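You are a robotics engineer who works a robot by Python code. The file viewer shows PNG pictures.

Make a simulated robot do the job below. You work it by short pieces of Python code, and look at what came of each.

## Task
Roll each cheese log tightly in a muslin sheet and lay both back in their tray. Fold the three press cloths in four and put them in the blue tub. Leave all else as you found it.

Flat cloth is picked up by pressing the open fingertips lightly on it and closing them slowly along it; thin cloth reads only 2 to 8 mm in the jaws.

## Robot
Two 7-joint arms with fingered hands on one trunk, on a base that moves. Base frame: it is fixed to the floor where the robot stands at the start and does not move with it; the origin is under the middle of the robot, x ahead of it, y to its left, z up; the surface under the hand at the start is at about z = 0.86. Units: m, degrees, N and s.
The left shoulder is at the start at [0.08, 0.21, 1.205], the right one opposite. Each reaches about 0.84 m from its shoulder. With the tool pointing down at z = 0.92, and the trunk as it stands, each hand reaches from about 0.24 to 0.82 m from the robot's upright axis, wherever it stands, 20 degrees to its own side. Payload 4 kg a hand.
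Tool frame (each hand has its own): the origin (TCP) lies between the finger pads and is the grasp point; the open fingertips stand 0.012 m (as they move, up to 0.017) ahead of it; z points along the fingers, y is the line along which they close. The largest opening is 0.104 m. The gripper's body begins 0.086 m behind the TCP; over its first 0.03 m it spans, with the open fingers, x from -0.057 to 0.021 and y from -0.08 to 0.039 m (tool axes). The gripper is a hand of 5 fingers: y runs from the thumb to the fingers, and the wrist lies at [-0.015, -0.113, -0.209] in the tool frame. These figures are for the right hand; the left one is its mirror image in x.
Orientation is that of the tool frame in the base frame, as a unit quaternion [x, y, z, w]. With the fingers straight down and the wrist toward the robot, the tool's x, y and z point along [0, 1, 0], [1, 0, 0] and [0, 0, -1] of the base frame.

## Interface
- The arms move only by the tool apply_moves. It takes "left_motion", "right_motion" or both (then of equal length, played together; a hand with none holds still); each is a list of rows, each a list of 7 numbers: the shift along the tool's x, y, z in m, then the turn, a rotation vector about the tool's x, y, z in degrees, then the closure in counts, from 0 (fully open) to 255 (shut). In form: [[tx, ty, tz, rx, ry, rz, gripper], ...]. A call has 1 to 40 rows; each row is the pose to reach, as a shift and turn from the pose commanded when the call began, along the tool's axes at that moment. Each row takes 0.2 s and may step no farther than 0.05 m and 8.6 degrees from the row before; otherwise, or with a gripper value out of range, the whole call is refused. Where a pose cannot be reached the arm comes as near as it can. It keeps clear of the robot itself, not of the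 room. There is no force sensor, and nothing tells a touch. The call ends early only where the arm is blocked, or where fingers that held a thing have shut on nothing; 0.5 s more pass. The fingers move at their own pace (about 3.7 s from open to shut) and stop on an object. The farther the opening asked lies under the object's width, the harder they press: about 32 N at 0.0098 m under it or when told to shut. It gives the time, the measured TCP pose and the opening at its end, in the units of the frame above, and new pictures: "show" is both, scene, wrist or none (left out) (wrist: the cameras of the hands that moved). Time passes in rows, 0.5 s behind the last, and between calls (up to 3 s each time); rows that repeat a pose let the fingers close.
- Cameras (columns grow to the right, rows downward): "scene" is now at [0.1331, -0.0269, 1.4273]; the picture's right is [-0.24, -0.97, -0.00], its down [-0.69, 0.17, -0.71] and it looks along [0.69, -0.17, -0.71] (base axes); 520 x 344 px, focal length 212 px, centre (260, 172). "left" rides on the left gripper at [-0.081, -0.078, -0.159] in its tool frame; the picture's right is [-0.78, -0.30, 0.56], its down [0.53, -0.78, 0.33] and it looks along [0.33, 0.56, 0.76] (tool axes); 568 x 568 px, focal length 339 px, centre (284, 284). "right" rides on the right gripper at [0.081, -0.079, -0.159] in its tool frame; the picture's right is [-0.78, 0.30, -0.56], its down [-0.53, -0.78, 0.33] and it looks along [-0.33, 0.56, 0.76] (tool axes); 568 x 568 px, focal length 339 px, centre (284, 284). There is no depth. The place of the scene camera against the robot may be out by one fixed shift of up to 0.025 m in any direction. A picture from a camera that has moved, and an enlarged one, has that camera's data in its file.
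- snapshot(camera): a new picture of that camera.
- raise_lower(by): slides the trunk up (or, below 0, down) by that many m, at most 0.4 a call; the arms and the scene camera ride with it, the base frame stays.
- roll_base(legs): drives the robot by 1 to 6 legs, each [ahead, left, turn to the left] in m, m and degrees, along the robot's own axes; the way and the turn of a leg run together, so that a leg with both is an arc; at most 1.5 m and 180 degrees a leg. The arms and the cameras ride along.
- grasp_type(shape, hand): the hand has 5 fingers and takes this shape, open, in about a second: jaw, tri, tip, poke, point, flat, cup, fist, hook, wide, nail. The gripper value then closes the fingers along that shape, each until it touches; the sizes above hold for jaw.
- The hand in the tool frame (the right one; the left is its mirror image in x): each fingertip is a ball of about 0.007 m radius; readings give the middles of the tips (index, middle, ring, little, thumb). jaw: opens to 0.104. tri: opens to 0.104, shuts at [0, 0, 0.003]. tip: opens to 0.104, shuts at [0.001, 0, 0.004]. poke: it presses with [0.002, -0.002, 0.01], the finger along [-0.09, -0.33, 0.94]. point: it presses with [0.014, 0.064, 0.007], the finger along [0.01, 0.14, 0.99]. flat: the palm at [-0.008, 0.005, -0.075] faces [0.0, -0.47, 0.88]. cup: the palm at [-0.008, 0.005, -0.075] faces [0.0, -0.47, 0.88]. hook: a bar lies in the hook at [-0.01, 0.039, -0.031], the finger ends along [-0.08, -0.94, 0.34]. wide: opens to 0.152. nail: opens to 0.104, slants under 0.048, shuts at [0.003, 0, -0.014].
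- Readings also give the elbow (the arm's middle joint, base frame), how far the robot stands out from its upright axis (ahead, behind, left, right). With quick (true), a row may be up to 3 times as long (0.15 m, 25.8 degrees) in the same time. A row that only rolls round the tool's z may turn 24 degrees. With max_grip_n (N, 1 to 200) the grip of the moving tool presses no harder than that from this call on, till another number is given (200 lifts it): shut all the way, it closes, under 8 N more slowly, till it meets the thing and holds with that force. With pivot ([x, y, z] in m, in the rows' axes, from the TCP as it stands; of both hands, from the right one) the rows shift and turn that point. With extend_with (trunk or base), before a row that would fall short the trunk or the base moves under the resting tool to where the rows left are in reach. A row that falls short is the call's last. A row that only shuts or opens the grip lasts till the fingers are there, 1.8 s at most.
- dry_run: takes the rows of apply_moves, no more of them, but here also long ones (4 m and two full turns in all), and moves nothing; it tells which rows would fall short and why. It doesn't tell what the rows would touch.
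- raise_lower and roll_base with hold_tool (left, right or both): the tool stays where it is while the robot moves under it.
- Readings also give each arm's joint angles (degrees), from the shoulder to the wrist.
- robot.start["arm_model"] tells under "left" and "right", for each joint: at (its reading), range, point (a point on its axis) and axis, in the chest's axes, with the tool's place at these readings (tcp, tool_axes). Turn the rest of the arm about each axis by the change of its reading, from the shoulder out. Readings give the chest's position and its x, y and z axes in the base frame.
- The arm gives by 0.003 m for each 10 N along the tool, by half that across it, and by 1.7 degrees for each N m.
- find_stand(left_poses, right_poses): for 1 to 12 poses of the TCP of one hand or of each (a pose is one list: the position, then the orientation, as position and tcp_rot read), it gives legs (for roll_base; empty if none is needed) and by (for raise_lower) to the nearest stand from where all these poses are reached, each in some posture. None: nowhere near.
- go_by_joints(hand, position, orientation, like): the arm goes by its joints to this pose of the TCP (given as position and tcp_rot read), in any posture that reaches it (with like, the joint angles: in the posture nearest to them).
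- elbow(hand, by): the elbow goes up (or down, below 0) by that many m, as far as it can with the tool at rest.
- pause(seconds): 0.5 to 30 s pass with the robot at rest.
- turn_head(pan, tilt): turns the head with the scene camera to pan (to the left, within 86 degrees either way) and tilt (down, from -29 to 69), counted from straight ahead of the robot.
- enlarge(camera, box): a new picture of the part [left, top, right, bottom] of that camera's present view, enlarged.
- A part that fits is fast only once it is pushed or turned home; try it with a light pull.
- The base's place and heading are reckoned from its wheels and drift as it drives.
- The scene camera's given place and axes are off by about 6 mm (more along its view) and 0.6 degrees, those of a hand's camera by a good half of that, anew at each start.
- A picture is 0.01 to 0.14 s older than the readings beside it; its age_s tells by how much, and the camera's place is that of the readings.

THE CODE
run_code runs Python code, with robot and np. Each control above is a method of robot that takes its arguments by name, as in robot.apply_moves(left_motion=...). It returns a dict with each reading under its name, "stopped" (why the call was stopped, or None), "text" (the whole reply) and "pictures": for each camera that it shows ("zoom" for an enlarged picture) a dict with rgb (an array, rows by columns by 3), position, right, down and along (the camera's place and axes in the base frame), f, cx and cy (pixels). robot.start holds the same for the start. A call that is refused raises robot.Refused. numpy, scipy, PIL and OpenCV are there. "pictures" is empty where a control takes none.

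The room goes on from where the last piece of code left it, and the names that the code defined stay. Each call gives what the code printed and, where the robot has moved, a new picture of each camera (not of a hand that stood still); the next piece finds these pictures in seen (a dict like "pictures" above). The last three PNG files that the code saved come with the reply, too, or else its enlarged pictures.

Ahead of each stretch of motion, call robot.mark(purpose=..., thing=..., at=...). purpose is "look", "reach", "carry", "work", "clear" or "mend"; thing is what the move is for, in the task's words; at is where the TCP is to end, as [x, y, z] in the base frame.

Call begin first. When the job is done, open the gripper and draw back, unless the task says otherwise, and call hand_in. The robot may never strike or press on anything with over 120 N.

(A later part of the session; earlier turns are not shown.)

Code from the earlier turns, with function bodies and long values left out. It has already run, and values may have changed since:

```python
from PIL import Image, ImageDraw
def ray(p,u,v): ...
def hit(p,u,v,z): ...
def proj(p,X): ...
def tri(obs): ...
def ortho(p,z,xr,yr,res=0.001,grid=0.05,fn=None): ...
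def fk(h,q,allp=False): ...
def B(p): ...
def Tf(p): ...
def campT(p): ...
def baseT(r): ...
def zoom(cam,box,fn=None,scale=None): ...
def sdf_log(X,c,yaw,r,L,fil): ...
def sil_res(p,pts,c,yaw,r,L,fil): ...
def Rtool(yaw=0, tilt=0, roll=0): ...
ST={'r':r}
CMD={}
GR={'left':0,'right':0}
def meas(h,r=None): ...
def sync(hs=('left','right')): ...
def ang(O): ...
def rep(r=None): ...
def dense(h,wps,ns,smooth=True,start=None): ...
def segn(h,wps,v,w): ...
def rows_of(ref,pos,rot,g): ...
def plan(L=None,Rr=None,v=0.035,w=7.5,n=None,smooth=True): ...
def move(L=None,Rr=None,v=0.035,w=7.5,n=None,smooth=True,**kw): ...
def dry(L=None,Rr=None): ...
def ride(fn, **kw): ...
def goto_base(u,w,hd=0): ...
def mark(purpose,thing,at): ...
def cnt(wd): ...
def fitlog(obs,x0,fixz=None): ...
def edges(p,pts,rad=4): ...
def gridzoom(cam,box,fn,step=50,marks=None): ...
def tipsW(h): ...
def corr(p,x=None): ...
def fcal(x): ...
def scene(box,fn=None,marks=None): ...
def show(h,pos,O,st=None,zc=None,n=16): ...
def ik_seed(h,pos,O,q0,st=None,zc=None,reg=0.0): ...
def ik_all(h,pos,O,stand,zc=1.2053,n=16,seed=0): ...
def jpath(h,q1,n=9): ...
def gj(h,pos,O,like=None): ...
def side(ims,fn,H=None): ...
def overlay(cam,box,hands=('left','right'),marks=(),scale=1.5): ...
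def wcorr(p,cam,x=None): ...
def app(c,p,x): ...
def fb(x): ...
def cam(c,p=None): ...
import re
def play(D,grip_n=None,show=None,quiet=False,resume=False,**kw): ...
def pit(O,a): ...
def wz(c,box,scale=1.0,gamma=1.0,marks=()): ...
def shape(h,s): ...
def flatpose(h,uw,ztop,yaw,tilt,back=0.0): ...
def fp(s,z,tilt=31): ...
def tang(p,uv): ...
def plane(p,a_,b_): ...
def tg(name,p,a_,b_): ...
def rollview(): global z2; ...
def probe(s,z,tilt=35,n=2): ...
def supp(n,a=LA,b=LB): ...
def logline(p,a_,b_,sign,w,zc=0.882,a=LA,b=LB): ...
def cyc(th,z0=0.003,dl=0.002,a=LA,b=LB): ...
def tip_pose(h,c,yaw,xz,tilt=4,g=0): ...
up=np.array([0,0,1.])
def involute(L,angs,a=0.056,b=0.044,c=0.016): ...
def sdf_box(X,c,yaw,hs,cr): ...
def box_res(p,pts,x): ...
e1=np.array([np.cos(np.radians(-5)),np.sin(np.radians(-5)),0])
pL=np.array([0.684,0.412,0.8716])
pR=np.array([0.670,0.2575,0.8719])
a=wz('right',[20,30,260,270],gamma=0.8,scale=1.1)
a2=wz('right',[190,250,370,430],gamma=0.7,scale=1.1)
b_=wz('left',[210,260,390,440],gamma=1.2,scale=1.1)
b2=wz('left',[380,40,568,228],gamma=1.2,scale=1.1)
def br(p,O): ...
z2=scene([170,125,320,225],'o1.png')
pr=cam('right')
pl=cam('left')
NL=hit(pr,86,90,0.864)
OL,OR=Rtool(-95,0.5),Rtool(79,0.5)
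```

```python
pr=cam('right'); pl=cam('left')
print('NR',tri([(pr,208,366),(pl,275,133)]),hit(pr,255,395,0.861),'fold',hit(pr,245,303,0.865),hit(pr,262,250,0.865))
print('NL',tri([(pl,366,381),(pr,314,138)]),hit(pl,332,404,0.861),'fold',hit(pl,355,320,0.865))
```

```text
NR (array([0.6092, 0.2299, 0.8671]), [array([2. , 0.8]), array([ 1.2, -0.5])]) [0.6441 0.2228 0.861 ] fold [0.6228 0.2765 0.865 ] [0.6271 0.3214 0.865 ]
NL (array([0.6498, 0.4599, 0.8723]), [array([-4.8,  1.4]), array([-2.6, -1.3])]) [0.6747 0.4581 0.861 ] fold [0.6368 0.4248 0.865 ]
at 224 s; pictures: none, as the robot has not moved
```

```python
OL,OR=Rtool(-98,0.6),Rtool(79,0.6)
pL=np.array([0.662,0.426,0.8708]); pR=np.array([0.641,0.258,0.8712])
mark('work','pinch the near corners of the right muslin sheet',pR)
r=move(L=[(pL+0.008*up,OL,110),(pL,OL,110)],Rr=[(pR+0.008*up,OR,110),(pR,OR,110)],n=[3,3],grip_n=8)
yL,yR=OL[:,1]*[1,1,0],OR[:,1]*[1,1,0]
r=move(L=[(pL+0.009*yL,OL,185)],Rr=[(pR+0.009*yR,OR,185)],n=[8],resume=True,grip_n=8)
print(r['left_fingertips'],r['right_fingertips'])
```

```text
t=226.1 stopped: None base [0.3012 0.2609 0.9   ] chest z 1.206
  left [0.6625 0.4265 0.872 ] ytr [-97.7   0.7  -0.2] err mm [0.5 0.5 1.2] w 0.0592 elbow [0.46 0.73 1.07] q [ 68  63 -96 102  96 -73 -67]
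  right [0.6406 0.2595 0.872 ] ytr [79.   0.6  0.1] err mm [-0.4  1.5  0.8] w 0.0587 elbow [ 0.63 -0.11  1.24] q [  30   95 -125  114   66  -20   18]
t=228.2 stopped: None base [0.3013 0.2609 1.    ] chest z 1.206
  left [0.6608 0.4164 0.8717] ytr [-98.1   0.9  -0. ] err mm [ 0.1 -0.7  0.9] w 0.0267 elbow [0.46 0.72 1.07] q [ 66  62 -96 103  96 -73 -66]
  right [0.6426 0.269  0.8721] ytr [79.   1.1 -0.1] err mm [-0.2  2.2  0.9] w 0.0270 elbow [ 0.64 -0.1   1.24] q [  29   94 -124  113   66  -20   19]
[[-0.0061, 0.0201, 0.004], [0.0111, 0.0188, 0.0029], [0.0279, 0.0166, -0.0007], [0.0424, 0.0186, -0.0124], [-0.0014, -0.0131, 0.0009]] [[0.0057, 0.022, 0.0043], [-0.0106, 0.0184, 0.0031], [-0.0278, 0.0161, -0.0002], [-0.0418, 0.0175, -0.0119], [0.0006, -0.014, 0.0007]]
at 228 s; pictures: scene, right, left
```

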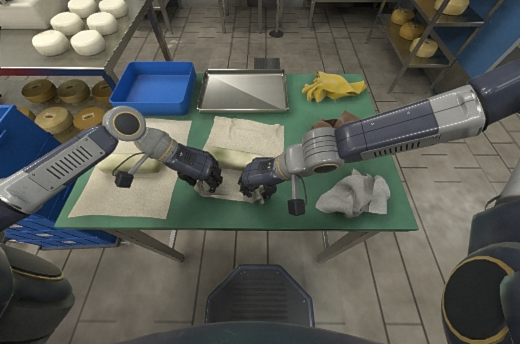

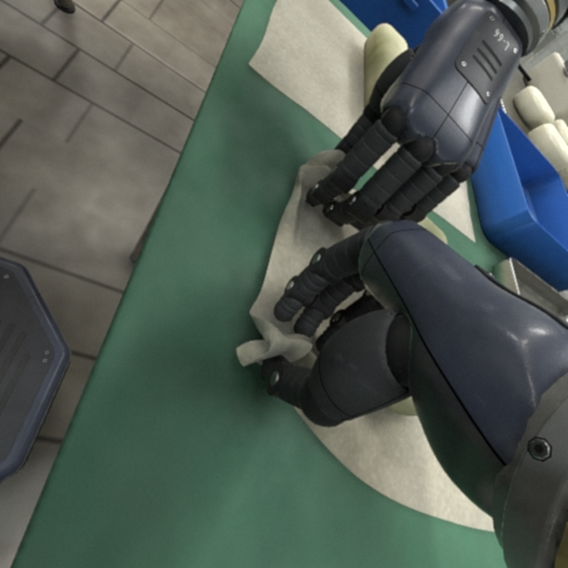

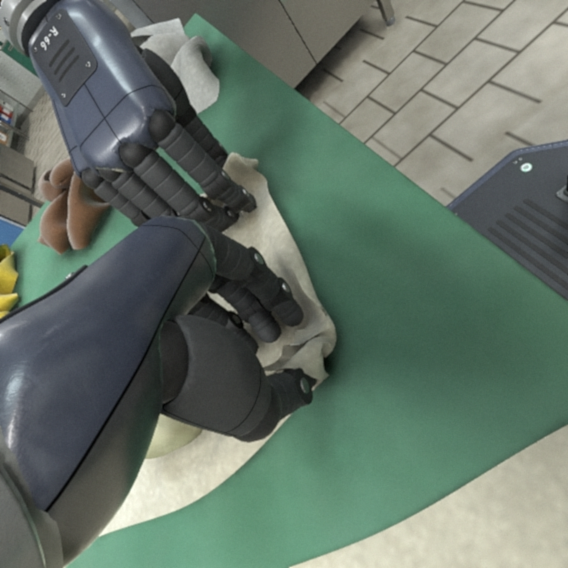

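```python
pL2,pR2=pL+0.012*yL+0.0003*up,pR+0.012*yR+0.0003*up
r=move(L=[(pL2,OL,255),(pL2+0.001*up,OL,255)],Rr=[(pR2,OR,255),(pR2+0.001*up,OR,255)],n=[5,3],resume=True,grip_n=25,smooth=False)
print(r['left_fingertips'],r['right_fingertips'])
def section(th,a=0.0545,b=0.0427,c=0.0151,N=720):
    # outline of the log (with one layer of cloth) rolled forward by th degrees; x from the first bottom centre
    t=np.radians(np.linspace(0,th,100)); hc=(a/2-c)*np.abs(np.sin(t))+(b/2-c)*np.abs(np.cos(t))+c
    xc=np.sum((hc[1:]+hc[:-1])/2*np.diff(t)); T=t[-1]
    ph=np.linspace(0,2*np.pi,N,endpoint=False)+1e-6   # normal angle, from straight down towards the near side
    nx,nz=-np.sin(ph),-np.cos(ph); bx=np.sign(nx)*(a/2-c)+c*nx; bz=np.sign(nz)*(b/2-c)+c*nz
    s=np.r_[0,np.cumsum(np.hypot(np.diff(bx),np.diff(bz)))]+(a/2-c)
    return np.stack([xc+bx*np.cos(T)+bz*np.sin(T),hc[-1]-bx*np.sin(T)+bz*np.cos(T)],1),s,np.degrees(ph),xc
def flap_end(L0,th,pull):
    # pull: 0 flat towards the robot, 90 straight up, 180 forward
    P,s,ph,xc=section(th); bodyang=pull-th
    if bodyang>=0: i=np.argmin(np.abs(ph-bodyang)); sb=s[i]
    else: i=np.argmin(np.abs(ph-(360+bodyang))); sb=s[i]-(s[-1]+s[0])
    fl=L0-sb; pr_=np.radians(pull); return P[i]+fl*np.array([-np.cos(pr_),np.sin(pr_)]),fl,xc
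for th,pu in [(0,25),(0,60),(0,95),(15,110),(35,120),(55,128),(75,135),(90,150),(90,180),(90,210)]: print(th,pu,flap_end(0.09,th,pu))
```

```text
t=231.2 stopped: None base [0.3012 0.2609 1.    ] chest z 1.206
  left [0.6611 0.4142 0.8724] ytr [-98.2   0.7  -0. ] err mm [0.8 0.  0.3] w 0.0039 elbow [0.46 0.72 1.07] q [ 66  62 -96 103  96 -73 -66]
  right [0.6435 0.2715 0.8731] ytr [79.   0.9 -0. ] err mm [0.2 1.7 0.6] w 0.0048 elbow [ 0.64 -0.1   1.24] q [  29   94 -123  113   66  -21   19]
[[-0.0089, 0.0114, 0.0037], [0.01, 0.0045, 0.0017], [0.028, 0.004, 0.0011], [0.0425, 0.0063, -0.0133], [-0.0008, 0.0048, -0.0024]] [[0.0081, 0.0123, 0.0042], [-0.0112, 0.0083, 0.0032], [-0.0277, 0.0043, 0.0008], [-0.0428, 0.0072, -0.0128], [-0.0003, -0.0002, -0.0008]]
0 25 (array([-0.0831,  0.0315]), np.float64(0.07126140298003267), np.float64(0.0))
0 60 (array([-0.0562,  0.0613]), np.float64(0.062037367152078436), np.float64(0.0))
0 95 (array([-0.0237,  0.0691]), np.float64(0.04031333256484387), np.float64(0.0))
15 110 (array([-0.0045,  0.0765]), np.float64(0.04031333256484387), np.float64(0.0059847898143098035))
35 120 (array([0.0161, 0.0846]), np.float64(0.05544877013211111), np.float64(0.015006202140386754))
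55 128 (array([0.0369, 0.0905]), np.float64(0.058611296701695424), np.float64(0.024795625308433312))
75 135 (array([0.0588, 0.0931]), np.float64(0.062037367152078436), np.float64(0.034808019644078265))
90 150 (array([0.082 , 0.0835]), np.float64(0.062037367152078436), np.float64(0.04211863851641825))
90 180 (array([0.09  , 0.0545]), np.float64(0.04163105196883735), np.float64(0.04211863851641825))
90 210 (array([0.0851, 0.0356]), np.float64(0.033724735544876545), np.float64(0.04211863851641825))
at 231 s; pictures: scene, right, left
```

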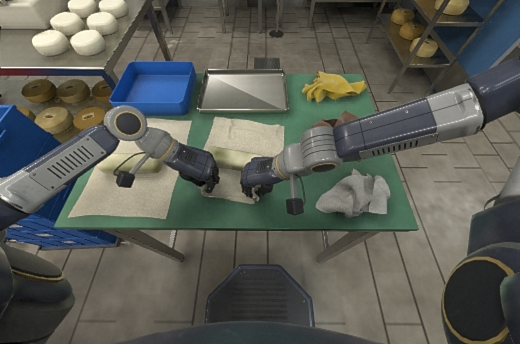

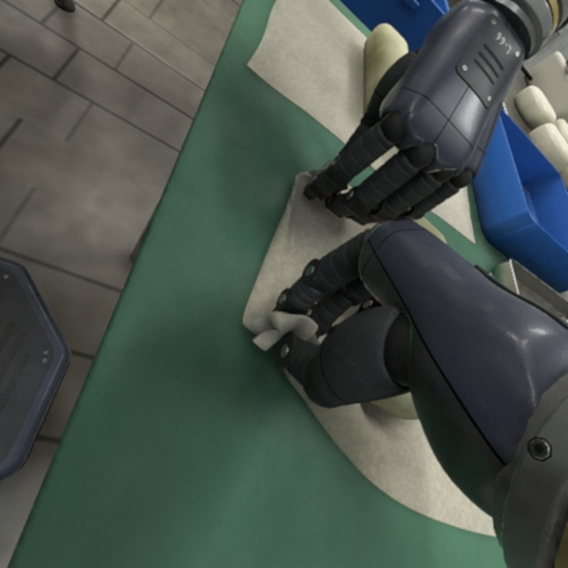

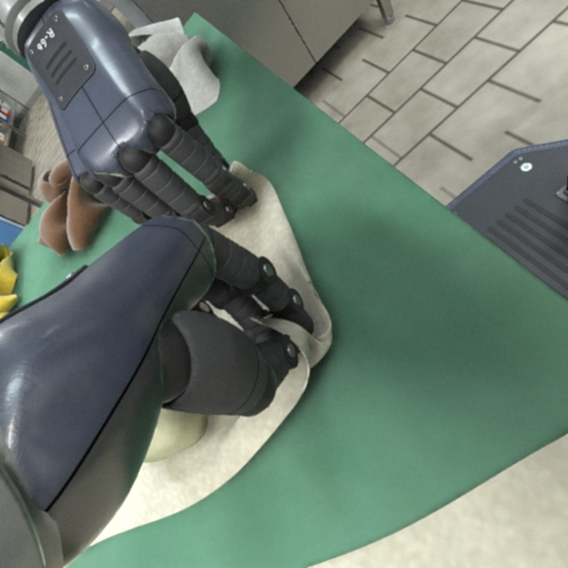

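```python
def frame(c,yaw):
    y=np.radians(yaw); return np.array([c[0],c[1],0.861]),np.array([np.cos(y),np.sin(y),0]),np.array([-np.sin(y),np.cos(y),0])
c0,f1,f2=frame((0.743,0.335),-10)
def drape(steps,LL,LR,wl,wr,yl,yr):
    L=[];Rr=[]
    for th,pu,a_ in steps:
        (x,z),_,_=flap_end(LL,th,pu); L.append((c0+x*f1+wl*f2+(z+0.006)*up,pit(Rtool(yl,0.6),a_),255))
        (x,z),_,_=flap_end(LR,th,pu); Rr.append((c0+x*f1+wr*f2+(z+0.006)*up,pit(Rtool(yr,0.6),a_),255))
    return L,Rr
L,Rr=drape([(0,25,0),(0,60,2),(0,95,6),(15,110,9),(35,120,12),(55,128,15),(78,136,18)],0.094,0.085,0.065,-0.079,-98,79)
mark('work','draw the muslin flap over the cheese log',Rr[-1][0])
r=move(L=L,Rr=Rr,n=[3,3,3,2,3,3,3])
z2=scene([170,105,320,210],'o1.png')
```

```text
t=236.2 stopped: None base [0.3012 0.2609 0.9   ] chest z 1.206
  left [0.8195 0.3875 0.9627] ytr [-98.2   3.2 -17.8] err mm [ 1.2 -0.2 -0.3] w 0.0000 elbow [0.63 0.62 1.15] q [ 25  79 -79  46 118 -96 -70]
  right [0.788  0.2478 0.9562] ytr [78.5 -2.6 17.4] err mm [ 1.   0.8 -0.5] w 0.0043 elbow [ 0.65 -0.09  1.21] q [  26   90 -100   71  129  -62  -40]
at 236 s; pictures: scene, right, left, o1.png
```

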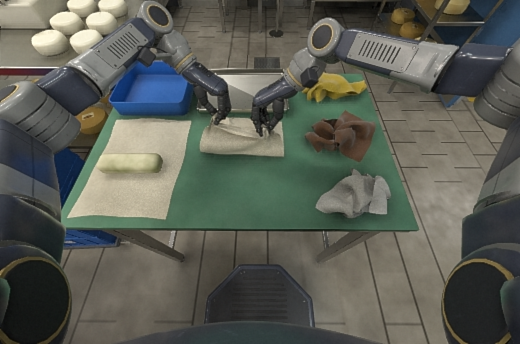

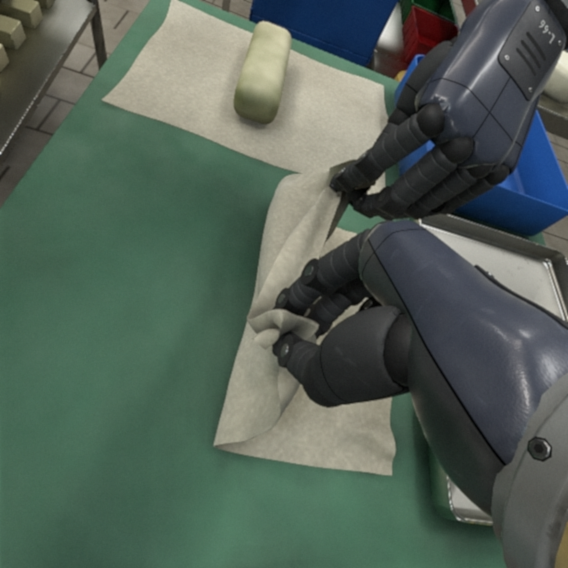

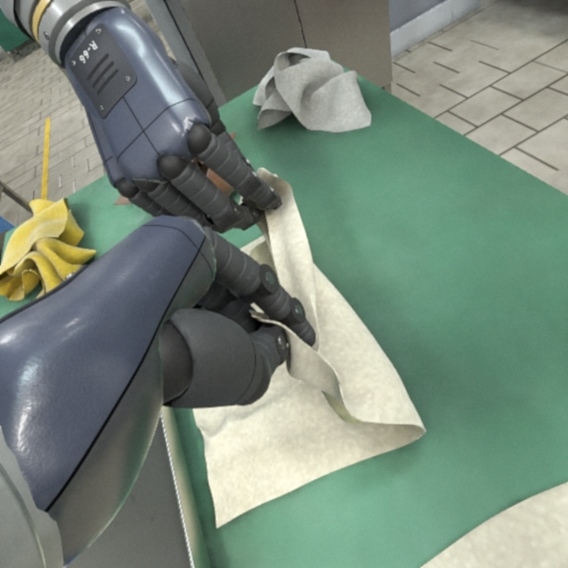

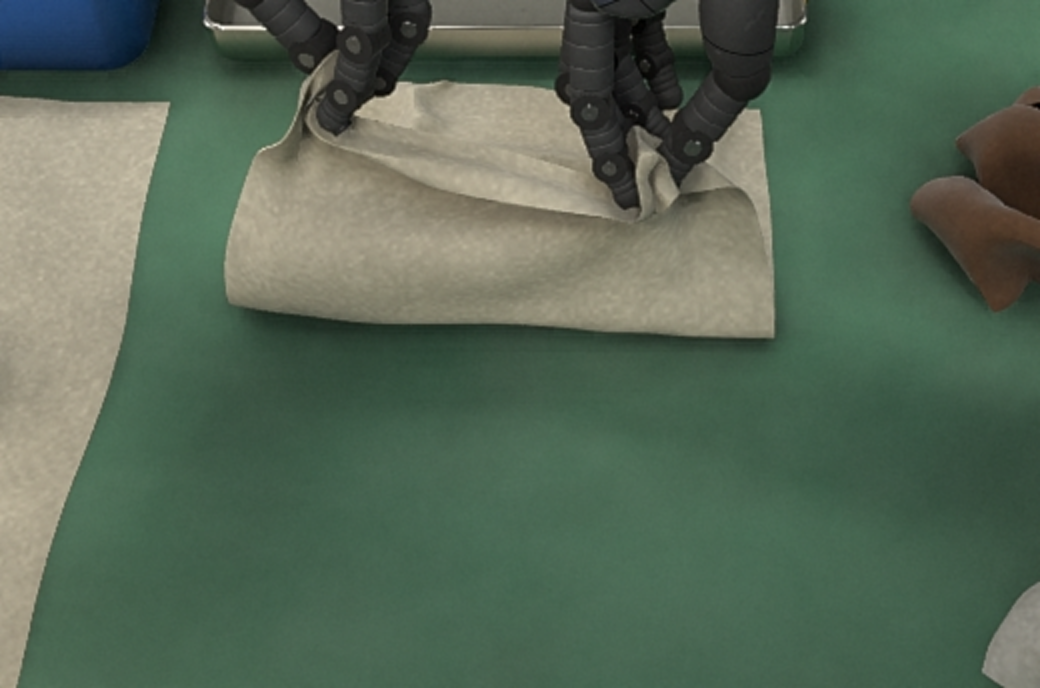

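```python
print(logline(z2,(350,321),(640,330),-1,0.33,zc=0.888,a=0.0427,b=0.0545))
OL,OR=pit(Rtool(-95,0.6),25),pit(Rtool(84,0.6),25)
mark('work','draw the muslin flap over the cheese log',[0.825,0.25,0.905])
r=move(L=[([0.836,0.390,0.937],OL,255),([0.838,0.392,0.918],OL,255),([0.834,0.393,0.904],OL,255)],Rr=[([0.818,0.250,0.937],OR,255),([0.827,0.251,0.918],OR,255),([0.824,0.251,0.904],OR,255)],n=[3,2,2])
mark('clear','the muslin flap',[0.85,0.21,0.96])
r=move(L=[([0.835,0.400,0.904],OL,150),([0.858,0.412,0.908],OL,130),([0.862,0.44,0.965],pit(Rtool(-90,1),15),110),([0.82,0.53,0.98],Rtool(-85,0),110)],
       Rr=[([0.825,0.244,0.904],OR,150),([0.848,0.232,0.908],OR,130),([0.85,0.21,0.965],pit(Rtool(80,1),15),100),([0.80,0.21,0.985],Rtool(55,3),70)],n=[8,3,4,4],resume=True)
z2=scene([170,105,320,210],'o2.png')
a=wz('right',[60,60,400,400],gamma=0.8,scale=1.1); b_=wz('left',[220,45,490,315],gamma=1.3,scale=1.1); side([a['rgb'],b_['rgb']],'o1.png')
```

```text
(np.float64(0.7925), np.float64(-1.2))
t=238.2 stopped: None base [0.3014 0.2609 0.9   ] chest z 1.206
  left [0.8348 0.3928 0.9041] ytr [-95.4   3.  -24.6] err mm [ 0.8 -0.2  0.1] w 0.0000 elbow [0.65 0.56 1.13] q [  14   75  -79   23  116 -100  -79]
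  right [0.8291 0.2538 0.9208] ytr [83.6 -0.4 25.1] err mm [ 5.1  2.8 16.8] w 0.0044 elbow [ 0.67 -0.03  1.16] q [ 13  82 -98  40 135 -78 -56]
t=243.2 stopped: None base [0.3012 0.2609 1.    ] chest z 1.206
  left [0.855  0.4089 0.9058] ytr [-95.5   3.  -24.7] err mm [  35.  -121.1  -74.2] w 0.0486 elbow [0.67 0.52 1.14] q [   6   78  -78    3  115 -106  -88]
  right [0.8482 0.2326 0.9075] ytr [83.3 -2.1 24.8] err mm [ 48.2  22.6 -77.5] w 0.0496 elbow [ 0.67 -0.02  1.16] q [ 10  80 -97  32 133 -82 -60]
at 243 s; pictures: scene, right, left, o2.png, o1.png
```

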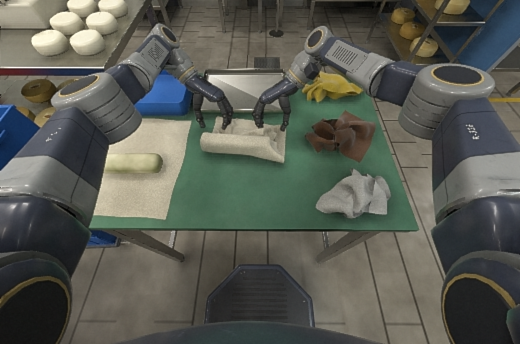

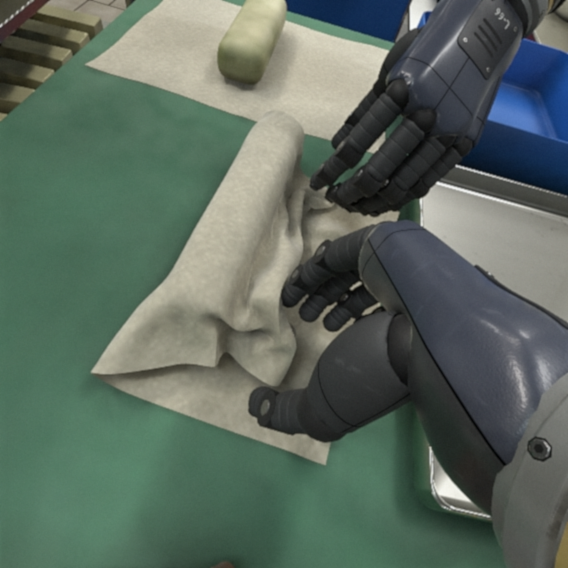

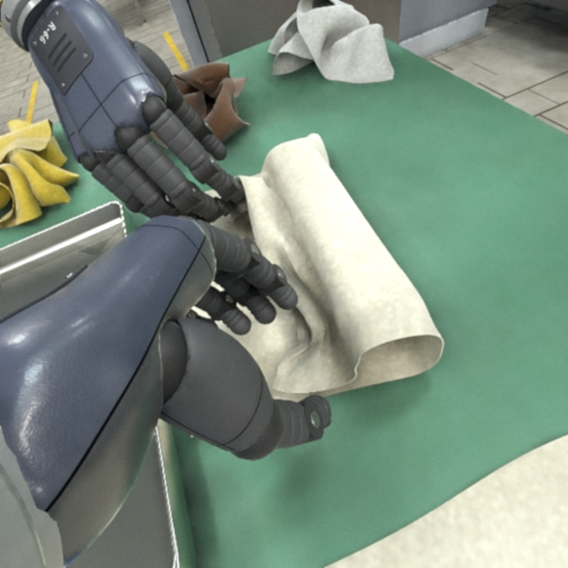

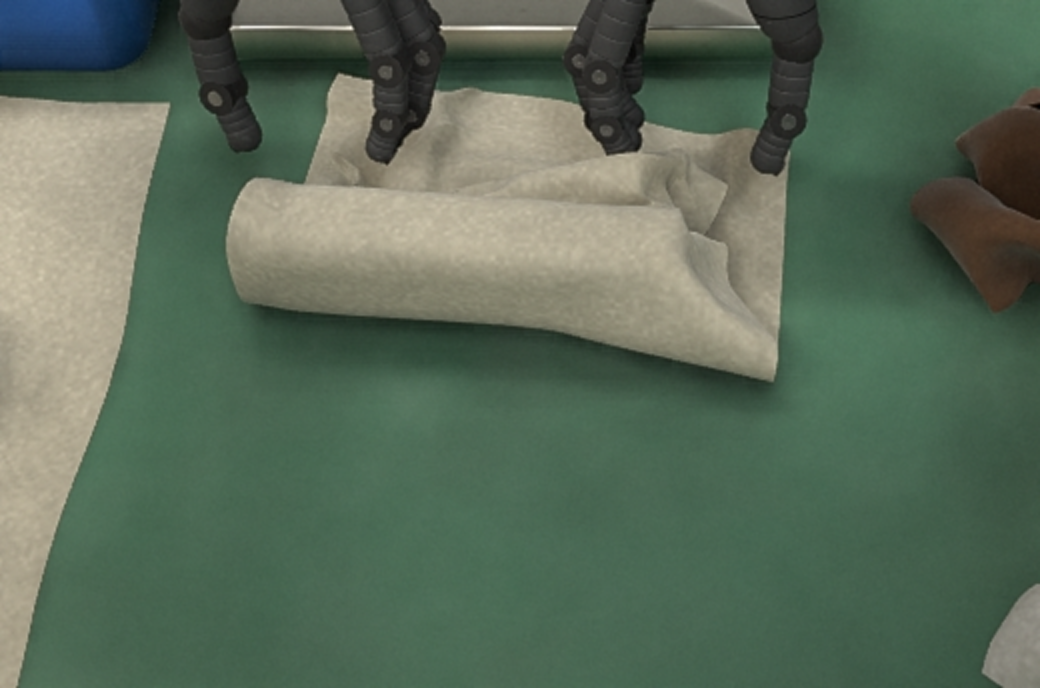

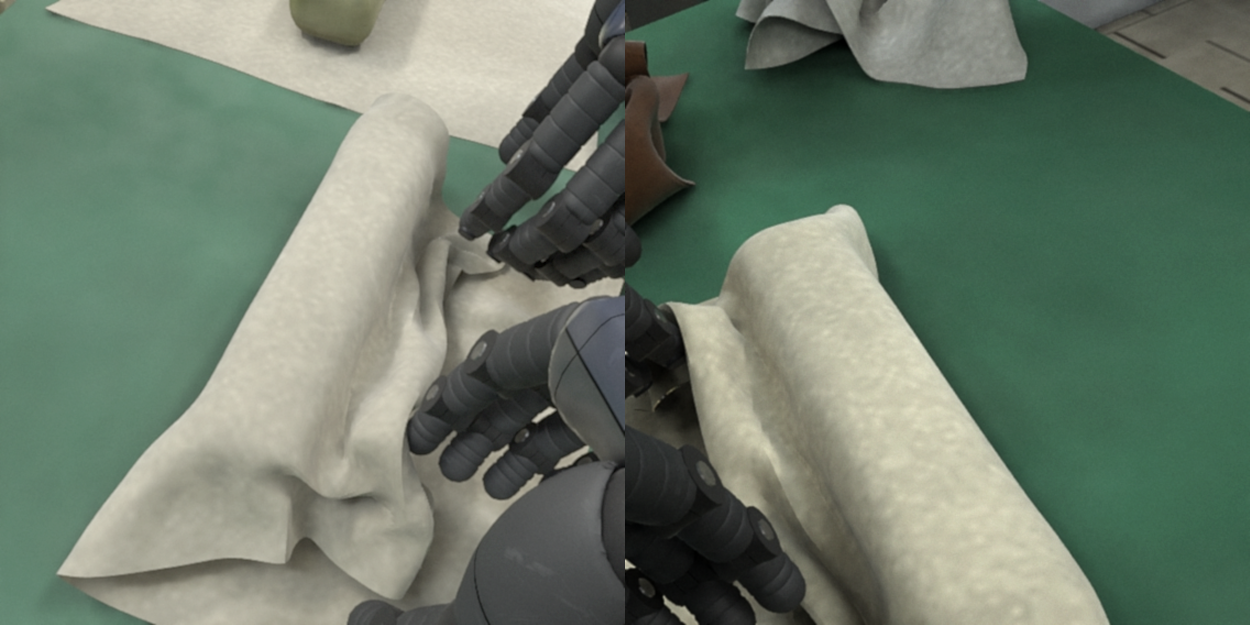

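```python
print(r['text'][:420]); print([k for k in r.keys()])
_play0=play
def play(D,grip_n=None,show=None,quiet=False,resume=False,**kw):
    N=len(next(iter(D.values()))[0]); k=0; nc=int(np.ceil(N/40)); step=int(np.ceil(N/nc)); tries=0
    while k<N:
        e=min(N,k+step); a=dict(kw)
        for h,(pos,rot,g) in D.items(): a[h+'_motion']=rows_of(CMD[h],pos[k:e],rot[k:e],g[k:e])
        if grip_n is not None: a['max_grip_n']=grip_n
        if show: a['show']=show
        r=robot.apply_moves(**a); ST['r']=r
        head=r['text'].split('time_s')[0].strip()
        if r['stopped']:
            m=re.search(r'row (\d+)',r['stopped']); e=min(e,k+int(m.group(1))) if m else e
        for h,(pos,rot,g) in D.items():
            CMD[h]=(pos[e-1],rot[e-1]); GR[h]=int(round(g[e-1]))
        big=max(np.linalg.norm(meas(h)[0]-CMD[h][0]) for h in D)
        if r['stopped']:
            print('STOPPED',r['stopped']); rep(); sync(list(D)); tries+=1
            if not (resume and 'left the tool' in r['stopped'] and tries<4): raise RuntimeError('stopped')
        elif big>0.009:
            print('SHORT:',head,[l for l in r['text'].split('\n') if 'short' in l or 'row' in l]); rep(); sync(list(D)); raise RuntimeError('short')
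        elif head: print('NOTE',head)
        k=e
    if not quiet: rep()
    return r
sync(); GR['left']=GR['right']=130
mark('clear','the muslin flap',[0.76,0.25,0.98])
r=move(L=[([0.845,0.415,0.94],pit(Rtool(-93,1),18),120),([0.83,0.46,0.975],pit(Rtool(-90,1),8),110),([0.79,0.54,0.98],Rtool(-85,0),110)],
       Rr=[([0.852,0.228,0.94],pit(Rtool(83,1),20),120),([0.84,0.20,0.975],pit(Rtool(78,1),8),100),([0.80,0.19,0.985],Rtool(55,3),70)],n=[3,3,4],resume=True)
z2=scene([170,105,320,210],'o2.png')
a=wz('right',[60,60,400,400],gamma=0.8,scale=1.1); b_=wz('left',[220,45,490,315],gamma=1.3,scale=1.1); side([a['rgb'],b_['rgb']],'o1.png')
```

```text
time_s: 243.2
left_position: [0.892, -0.3201, 0.9058]
left_tcp_rot: [0.884, -0.414, -0.204, -0.069]
left_width: 0.0486
left_shape: jaw
left_fingertips: [[-0.0066, 0.0326, 0.0041], [0.0105, 0.0326, 0.0038], [0.0281, 0.0327, 0.0012], [0.044, 0.0345, -0.0115], [0.0002, -0.0325, 0.0031]]
left_joint angles: [5.9, 78.2, -78.5, 3.3, 115.3, -105.7, -88.3]
left_elbow: [0.841, -0.104, 1.141]
left hand out of reach, approached 
['stopped', 'text', 'time_s', 'left_position', 'left_tcp_rot', 'left_width', 'left_shape', 'left_fingertips', 'left_joint angles', 'left_elbow', 'left hand out of reach, approached as far as the arm can', 'right_position', 'right_tcp_rot', 'right_width', 'right_shape', 'right_fingertips', 'right_joint angles', 'right_elbow', "left joints allow a turn about the tool's z of", "right joints allow a turn about the tool's z of", 'trunk travel left (down, up)', 'robot x, y, heading', 'stands out', 'chest position', 'chest axes', 'head pan, tilt', 'pictures']
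t=246.8 stopped: None base [0.3012 0.2609 1.    ] chest z 1.205
  left [0.7862 0.54   0.9811] ytr [-84.8   0.2  -0.2] err mm [-3.8 -0.   1.1] w 0.0602 elbow [0.5  0.74 1.15] q [ 60  79 -79  75 112 -86 -71]
  right [0.7995 0.1899 0.9851] ytr [55.2  2.9 -0.1] err mm [-0.5 -0.1  0.1] w 0.0774 elbow [ 0.58 -0.17  1.24] q [ 46  96 -99 100  95 -40  -1]
at 247 s; pictures: scene, right, left, o2.png, o1.png
```

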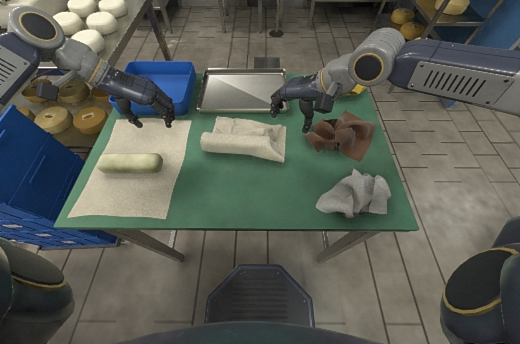

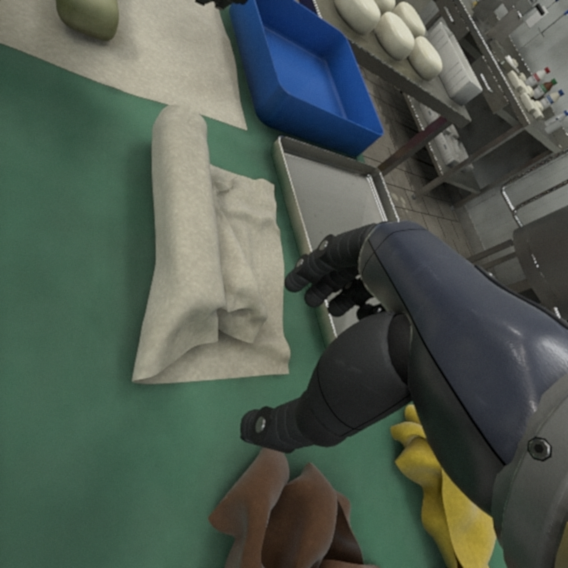

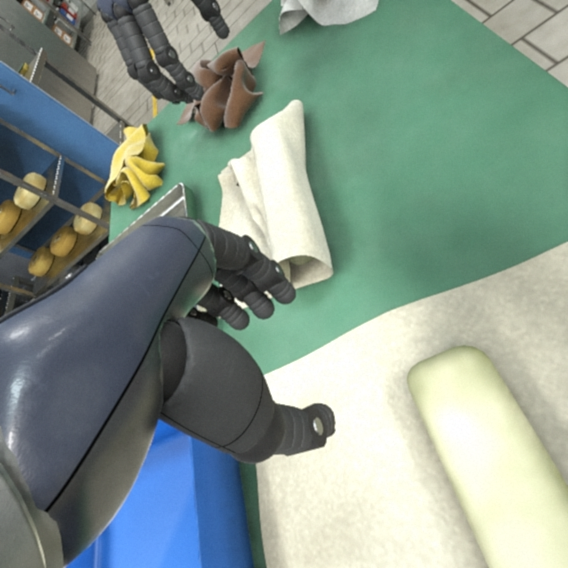

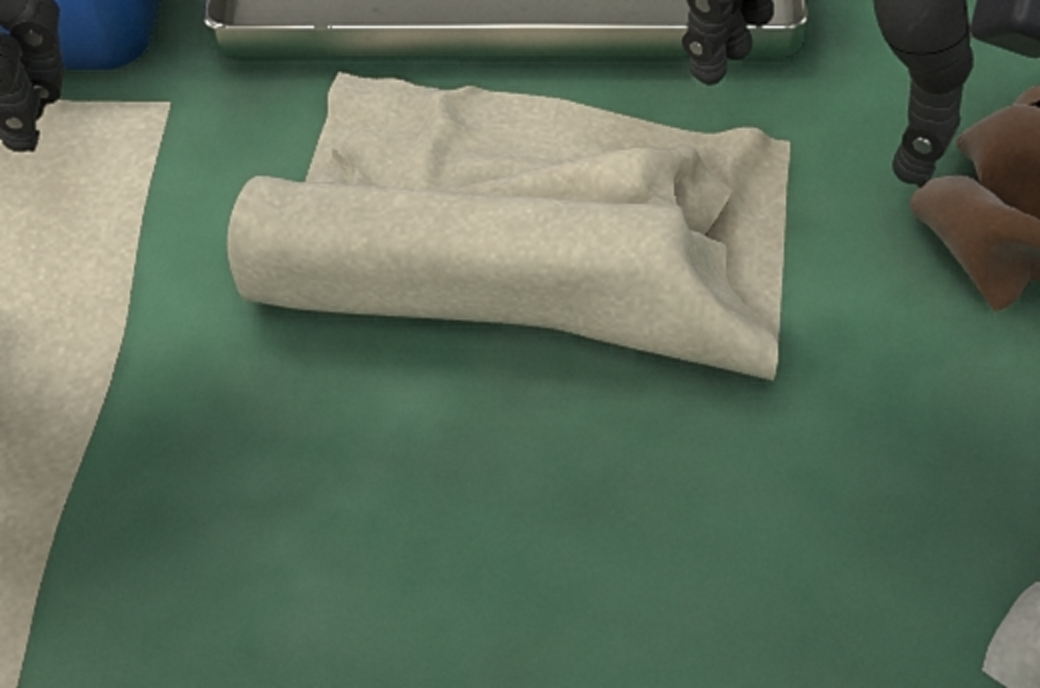

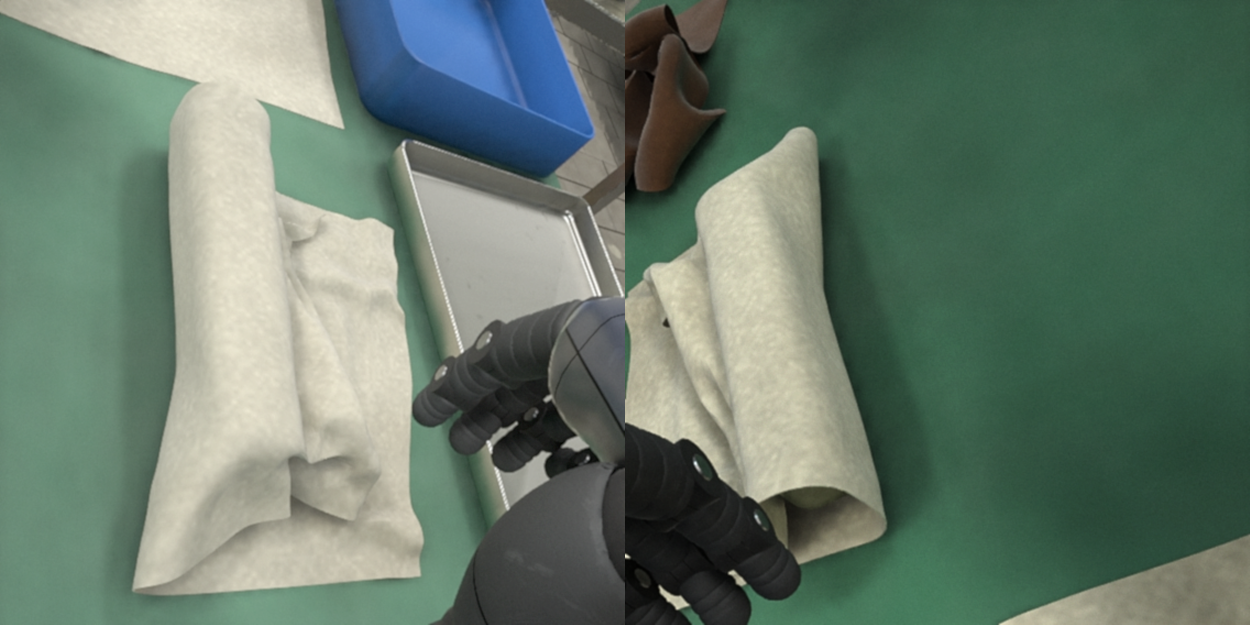

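```python
pr=cam('right'); kw=dict(zc=0.888,a=0.0427,b=0.0545)
print('scene near',logline(z2,(300,309),(530,325),-1,0.335,**kw),'far',logline(z2,(290,180),(660,204),1,0.335,**kw))
print('right cam near',logline(pr,(152,150),(156,260),-1,0.335,**kw),'far',logline(pr,(207,130),(224,300),1,0.335,**kw))
print('ends',hit(z2,680,215,0.912),hit(z2,229,240,0.905),'far edge',[hit(z2,*uv,0.861) for uv in [(338,73),(560,99),(790,142)]], 'flap end',hit(z2,640,148,0.875),hit(z2,450,180,0.868))
```

```text
scene near (np.float64(0.7942), np.float64(-3.9)) far (np.float64(0.7979), np.float64(-3.8))
right cam near (np.float64(0.7958), np.float64(-4.1)) far (np.float64(0.7975), np.float64(-4.5))
ends [0.8023 0.2396 0.912 ] [0.7907 0.438  0.905 ] far edge [array([0.9343, 0.4141, 0.861 ]), array([0.9181, 0.2982, 0.861 ]), array([0.8911, 0.1816, 0.861 ])] flap end [0.8735 0.2571 0.875 ] [0.8577 0.3494 0.868 ]
at 247 s; pictures: none, as the robot has not moved
```

```python
C1=(0.7965,0.332); YW=-4
cy=[cyc(t,z0=-0.002,dl=d,a=0.0427,b=0.0545)[0] for t,d in [(0,0.002),(15,0.003),(30,0.003),(50,0.003),(70,0.002),(90,0.001)]]; print(np.array(cy))
W=[([0.73,0.27,0.965],Rtool(22,3),20),tip_pose('right',C1,YW,(-0.045,0.055),4),tip_pose('right',C1,YW,(-0.037,0.025),3)]+[tip_pose('right',C1,YW,p_,3) for p_ in cy]
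mark('work','roll the cheese log in the muslin sheet',W[-1][0])
r=move(Rr=W,n=[5,5,3,2,2,2,3,3,3])
print(r['right_fingertips']); rollview()
```

```text
[[-0.0263  0.0253]
 [-0.0177  0.0331]
 [-0.0081  0.0397]
 [ 0.0069  0.0459]
 [ 0.0231  0.0492]
 [ 0.0402  0.0487]]
t=253.6 stopped: None base [0.3012 0.2609 1.    ] chest z 1.206
  left [0.7855 0.5405 0.9814] ytr [-84.8   0.1  -0.1] err mm [-4.5  0.5  1.4] w 0.0602 elbow [0.5  0.74 1.15] q [ 60  79 -79  75 112 -86 -71]
  right [0.7764 0.3443 0.9121] ytr [-4.   3.3 -0.1] err mm [-1.  -0.1  1.5] w 0.1030 elbow [0.68 0.05 1.2 ] q [  -3   87 -106   89   47  -82  106]
[[0.0068, 0.057, 0.0027], [-0.0103, 0.0585, 0.0038], [-0.0284, 0.0587, -0.0007], [-0.0435, 0.0567, -0.0192], [0.0003, -0.0586, 0.0018]]
at 254 s; pictures: scene, right, o1.png
```

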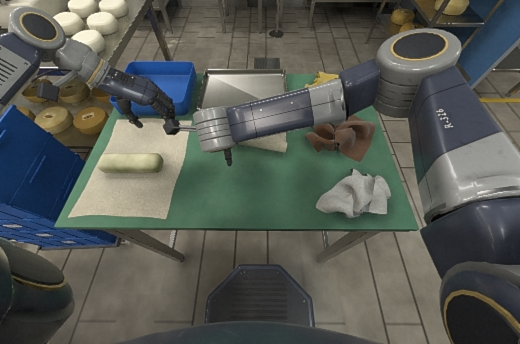

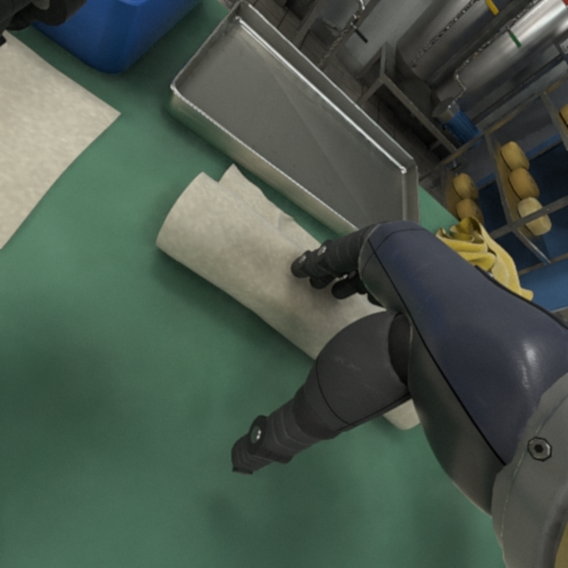

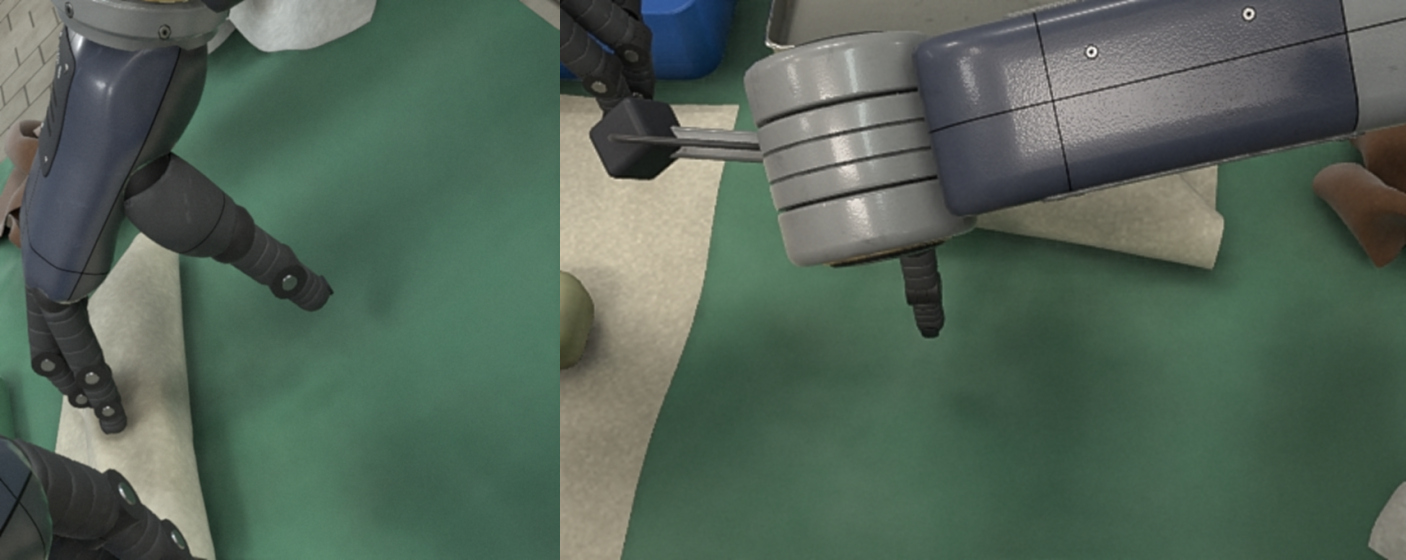

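```python
sync(['left'])
pr=cam('right'); print('near',logline(pr,(185,270),(300,347),-1,0.33,zc=0.8835,a=0.056,b=0.044))
uc,yw=logline(pr,(185,270),(300,347),-1,0.33,zc=0.8835,a=0.056,b=0.044)
```

```text
near (np.float64(0.8335), np.float64(-5.5))
at 254 s; pictures: none, as the robot has not moved
```

```python
YW=-5; C=np.array([0.836,0.335,0.8840]); O=Rtool(YW,20)
mark('reach','the half-rolled cheese log',C)
g0=C-0.003*O[:,2]
r=move(Rr=[([0.79,0.343,0.917],Rtool(YW,6),15),([0.825,0.337,0.910],Rtool(YW,13),62),(g0+0.005*O[:,1],O,80),(g0,O,150),(g0,O,255)],n=[2,4,4,5,1],grip_n=12,resume=True)
print(r['right_fingertips']); print(np.array(tipsW('right')))
dry(Rr=[([0.80,0.34,0.893],Rtool(YW,-15)),([0.78,0.34,0.895],Rtool(YW,-45))])
```

```text
t=258.7 stopped: None base [0.3012 0.2609 1.    ] chest z 1.206
  left [0.7862 0.5405 0.9811] ytr [-84.8   0.2  -0.2] err mm [ 0.7  0.  -0.3] w 0.0602 elbow [0.5  0.74 1.15] q [ 60  79 -79  75 112 -86 -71]
  right [0.835  0.3352 0.8862] ytr [-4.8 19.9  0.1] err mm [ 0.1  0.1 -0.6] w 0.0547 elbow [0.68 0.06 1.18] q [  -5   83 -116   83   28  -81  116]
[[0.0055, 0.0355, 0.0039], [-0.0118, 0.035, 0.0038], [-0.0287, 0.0341, 0.0007], [-0.0437, 0.0313, -0.0124], [0.0019, -0.0353, 0.0025]]
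[[0.8701 0.3377 0.8946]
 [0.8681 0.3205 0.8945]
 [0.8648 0.3038 0.8971]
 [0.8565 0.2895 0.9084]
 [0.803  0.3398 0.8718]]
every row is in reach
right fingertips at the last pose, as now bent (base frame): [[0.809, -0.329, 0.867], [0.796, -0.339, 0.868], [0.783, -0.351, 0.87], [0.777, -0.367, 0.881], [0.774, -0.294, 0.918]]
at 259 s; pictures: scene, right
```

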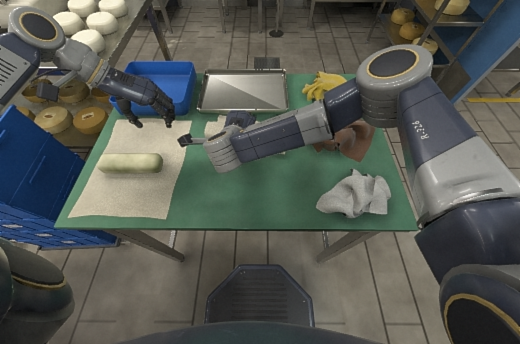

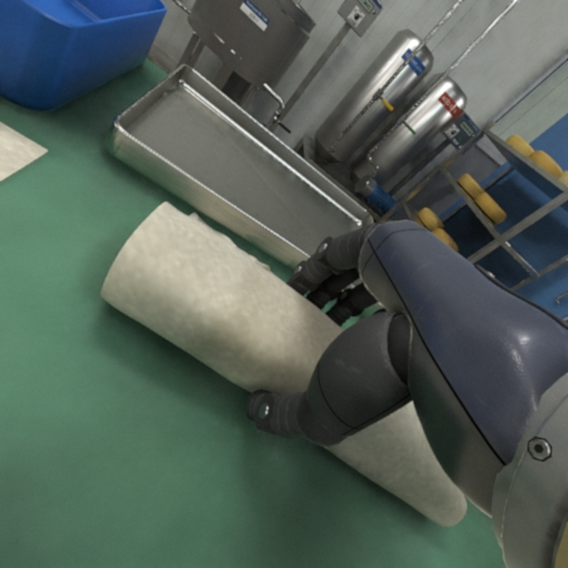

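```python
def gp(Cc,yaw,tilt,g=255):
    O=Rtool(yaw,tilt); return (np.array(Cc)-0.003*O[:,2],O,g)
W=[gp((0.836-0.062*t/64,0.335+0.002*t/64,0.884+0.01215*np.sin(np.radians(t))+0.00625*(np.cos(np.radians(t))-1)+0.001+0.002*t/64),-5+2*t/64,20-t) for t in (16,32,48,64)]
mark('work','roll the cheese log in the muslin sheet',W[-1][0])
r=move(Rr=W,n=[3,3,3,3],grip_n=12)
print(r['right_fingertips']); print(np.array(tipsW('right'))); rollview()
```

```text
t=262.0 stopped: None base [0.3012 0.2609 1.    ] chest z 1.206
  left [0.7862 0.5405 0.9811] ytr [-84.8   0.2  -0.2] err mm [ 0.6  0.1 -0.3] w 0.0602 elbow [0.5  0.74 1.15] q [ 60  79 -79  75 112 -86 -71]
  right [0.776  0.3372 0.8964] ytr [ -2.7 -43.8   0.2] err mm [-0.1  0.3 -0.2] w 0.0530 elbow [0.68 0.06 1.16] q [ -5  81 -90  49  89 -87  57]
[[0.0055, 0.0355, 0.0039], [-0.0118, 0.035, 0.0038], [-0.0287, 0.0341, 0.0007], [-0.0429, 0.0304, -0.0117], [0.0007, -0.0338, 0.0028]]
[[0.7991 0.3417 0.869 ]
 [0.798  0.3244 0.8694]
 [0.7987 0.3075 0.8722]
 [0.804  0.293  0.8836]
 [0.7497 0.3391 0.9178]]
at 262 s; pictures: scene, right, o1.png
```

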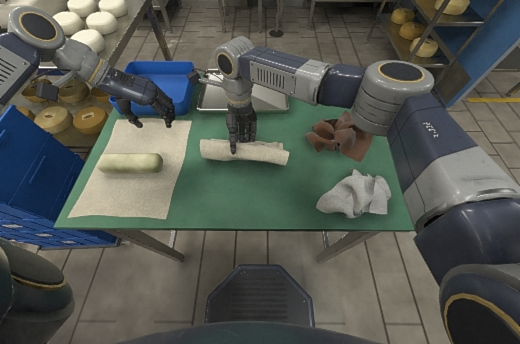

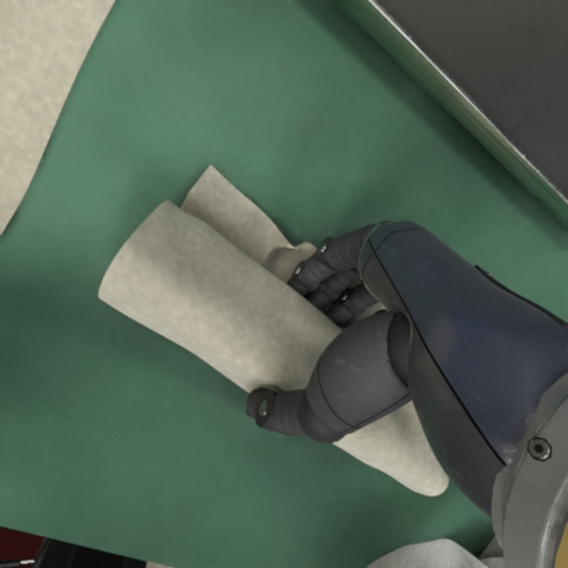

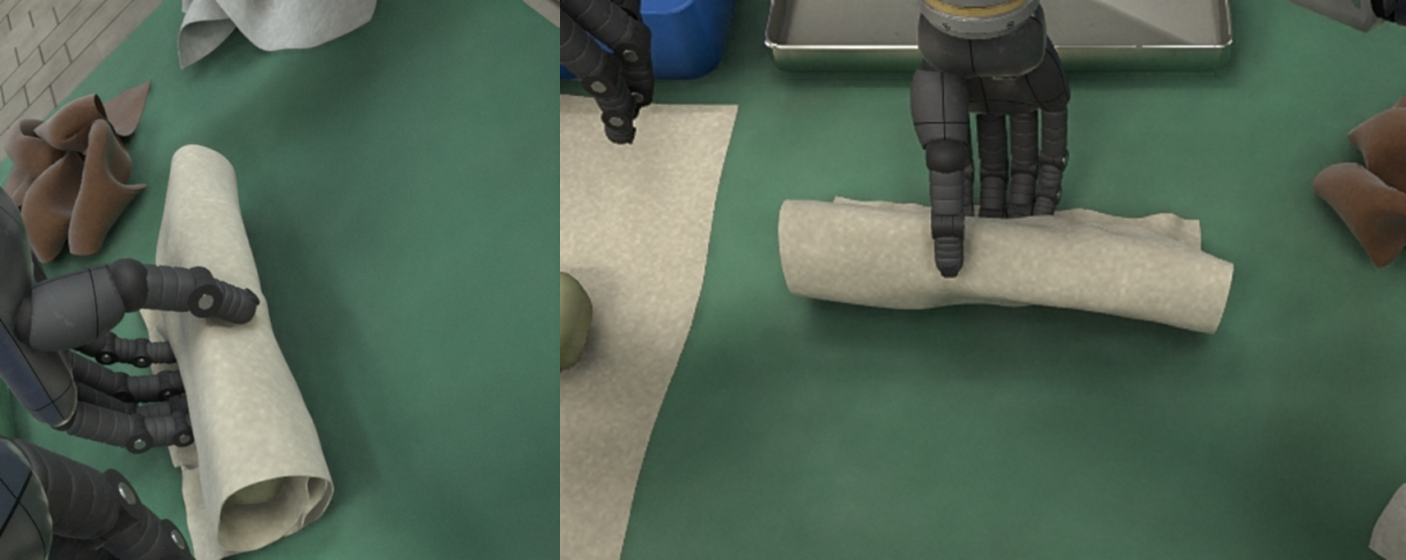

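```python
def wcnt(wd): return int(round(np.interp(wd,[0.0,0.0125,0.0335,0.0592,0.0700,0.0806,0.1037],[255,220,175,110,85,62,0])))
def thumb_pose(h,T,yaw,tilt,wd):
    O=Rtool(yaw,tilt); return (np.array(T)-O@[0,-(wd/2+0.007),0.003],O,wcnt(wd))
YW=-3; f1=np.array([np.cos(np.radians(YW)),np.sin(np.radians(YW)),0])
T0=np.array([0.7497,0.3385,0.0])
p,O=CMD['right']
W=[(p-0.0008*up,O,wcnt(0.057)),thumb_pose('right',T0+0.003*f1+0.9165*up,YW,-35,0.063),thumb_pose('right',T0+0.012*f1+0.9195*up,YW,-23,0.074),thumb_pose('right',T0+0.025*f1+0.9215*up,YW,-10,0.085)]
r=move(Rr=W,n=[2,3,3,3],grip_n=12,resume=True)
print(np.array(tipsW('right'))); rollview()
```

```text
t=264.8 stopped: None base [0.3012 0.2609 1.    ] chest z 1.206
  left [0.7863 0.5405 0.9809] ytr [-84.8   0.2  -0.2] err mm [ 0.8  0.1 -0.5] w 0.0602 elbow [0.5  0.74 1.15] q [ 60  79 -79  75 112 -86 -71]
  right [0.8237 0.3343 0.9165] ytr [ -3.  -10.2   0.1] err mm [-0.1 -0.4  0.6] w 0.0826 elbow [0.68 0.03 1.2 ] q [   1   88 -101   74   64  -74   83]
[[0.8723 0.3376 0.9041]
 [0.8691 0.3211 0.9041]
 [0.8708 0.3044 0.9081]
 [0.8717 0.2898 0.9214]
 [0.7716 0.3364 0.9228]]
at 265 s; pictures: scene, right, o1.png
```

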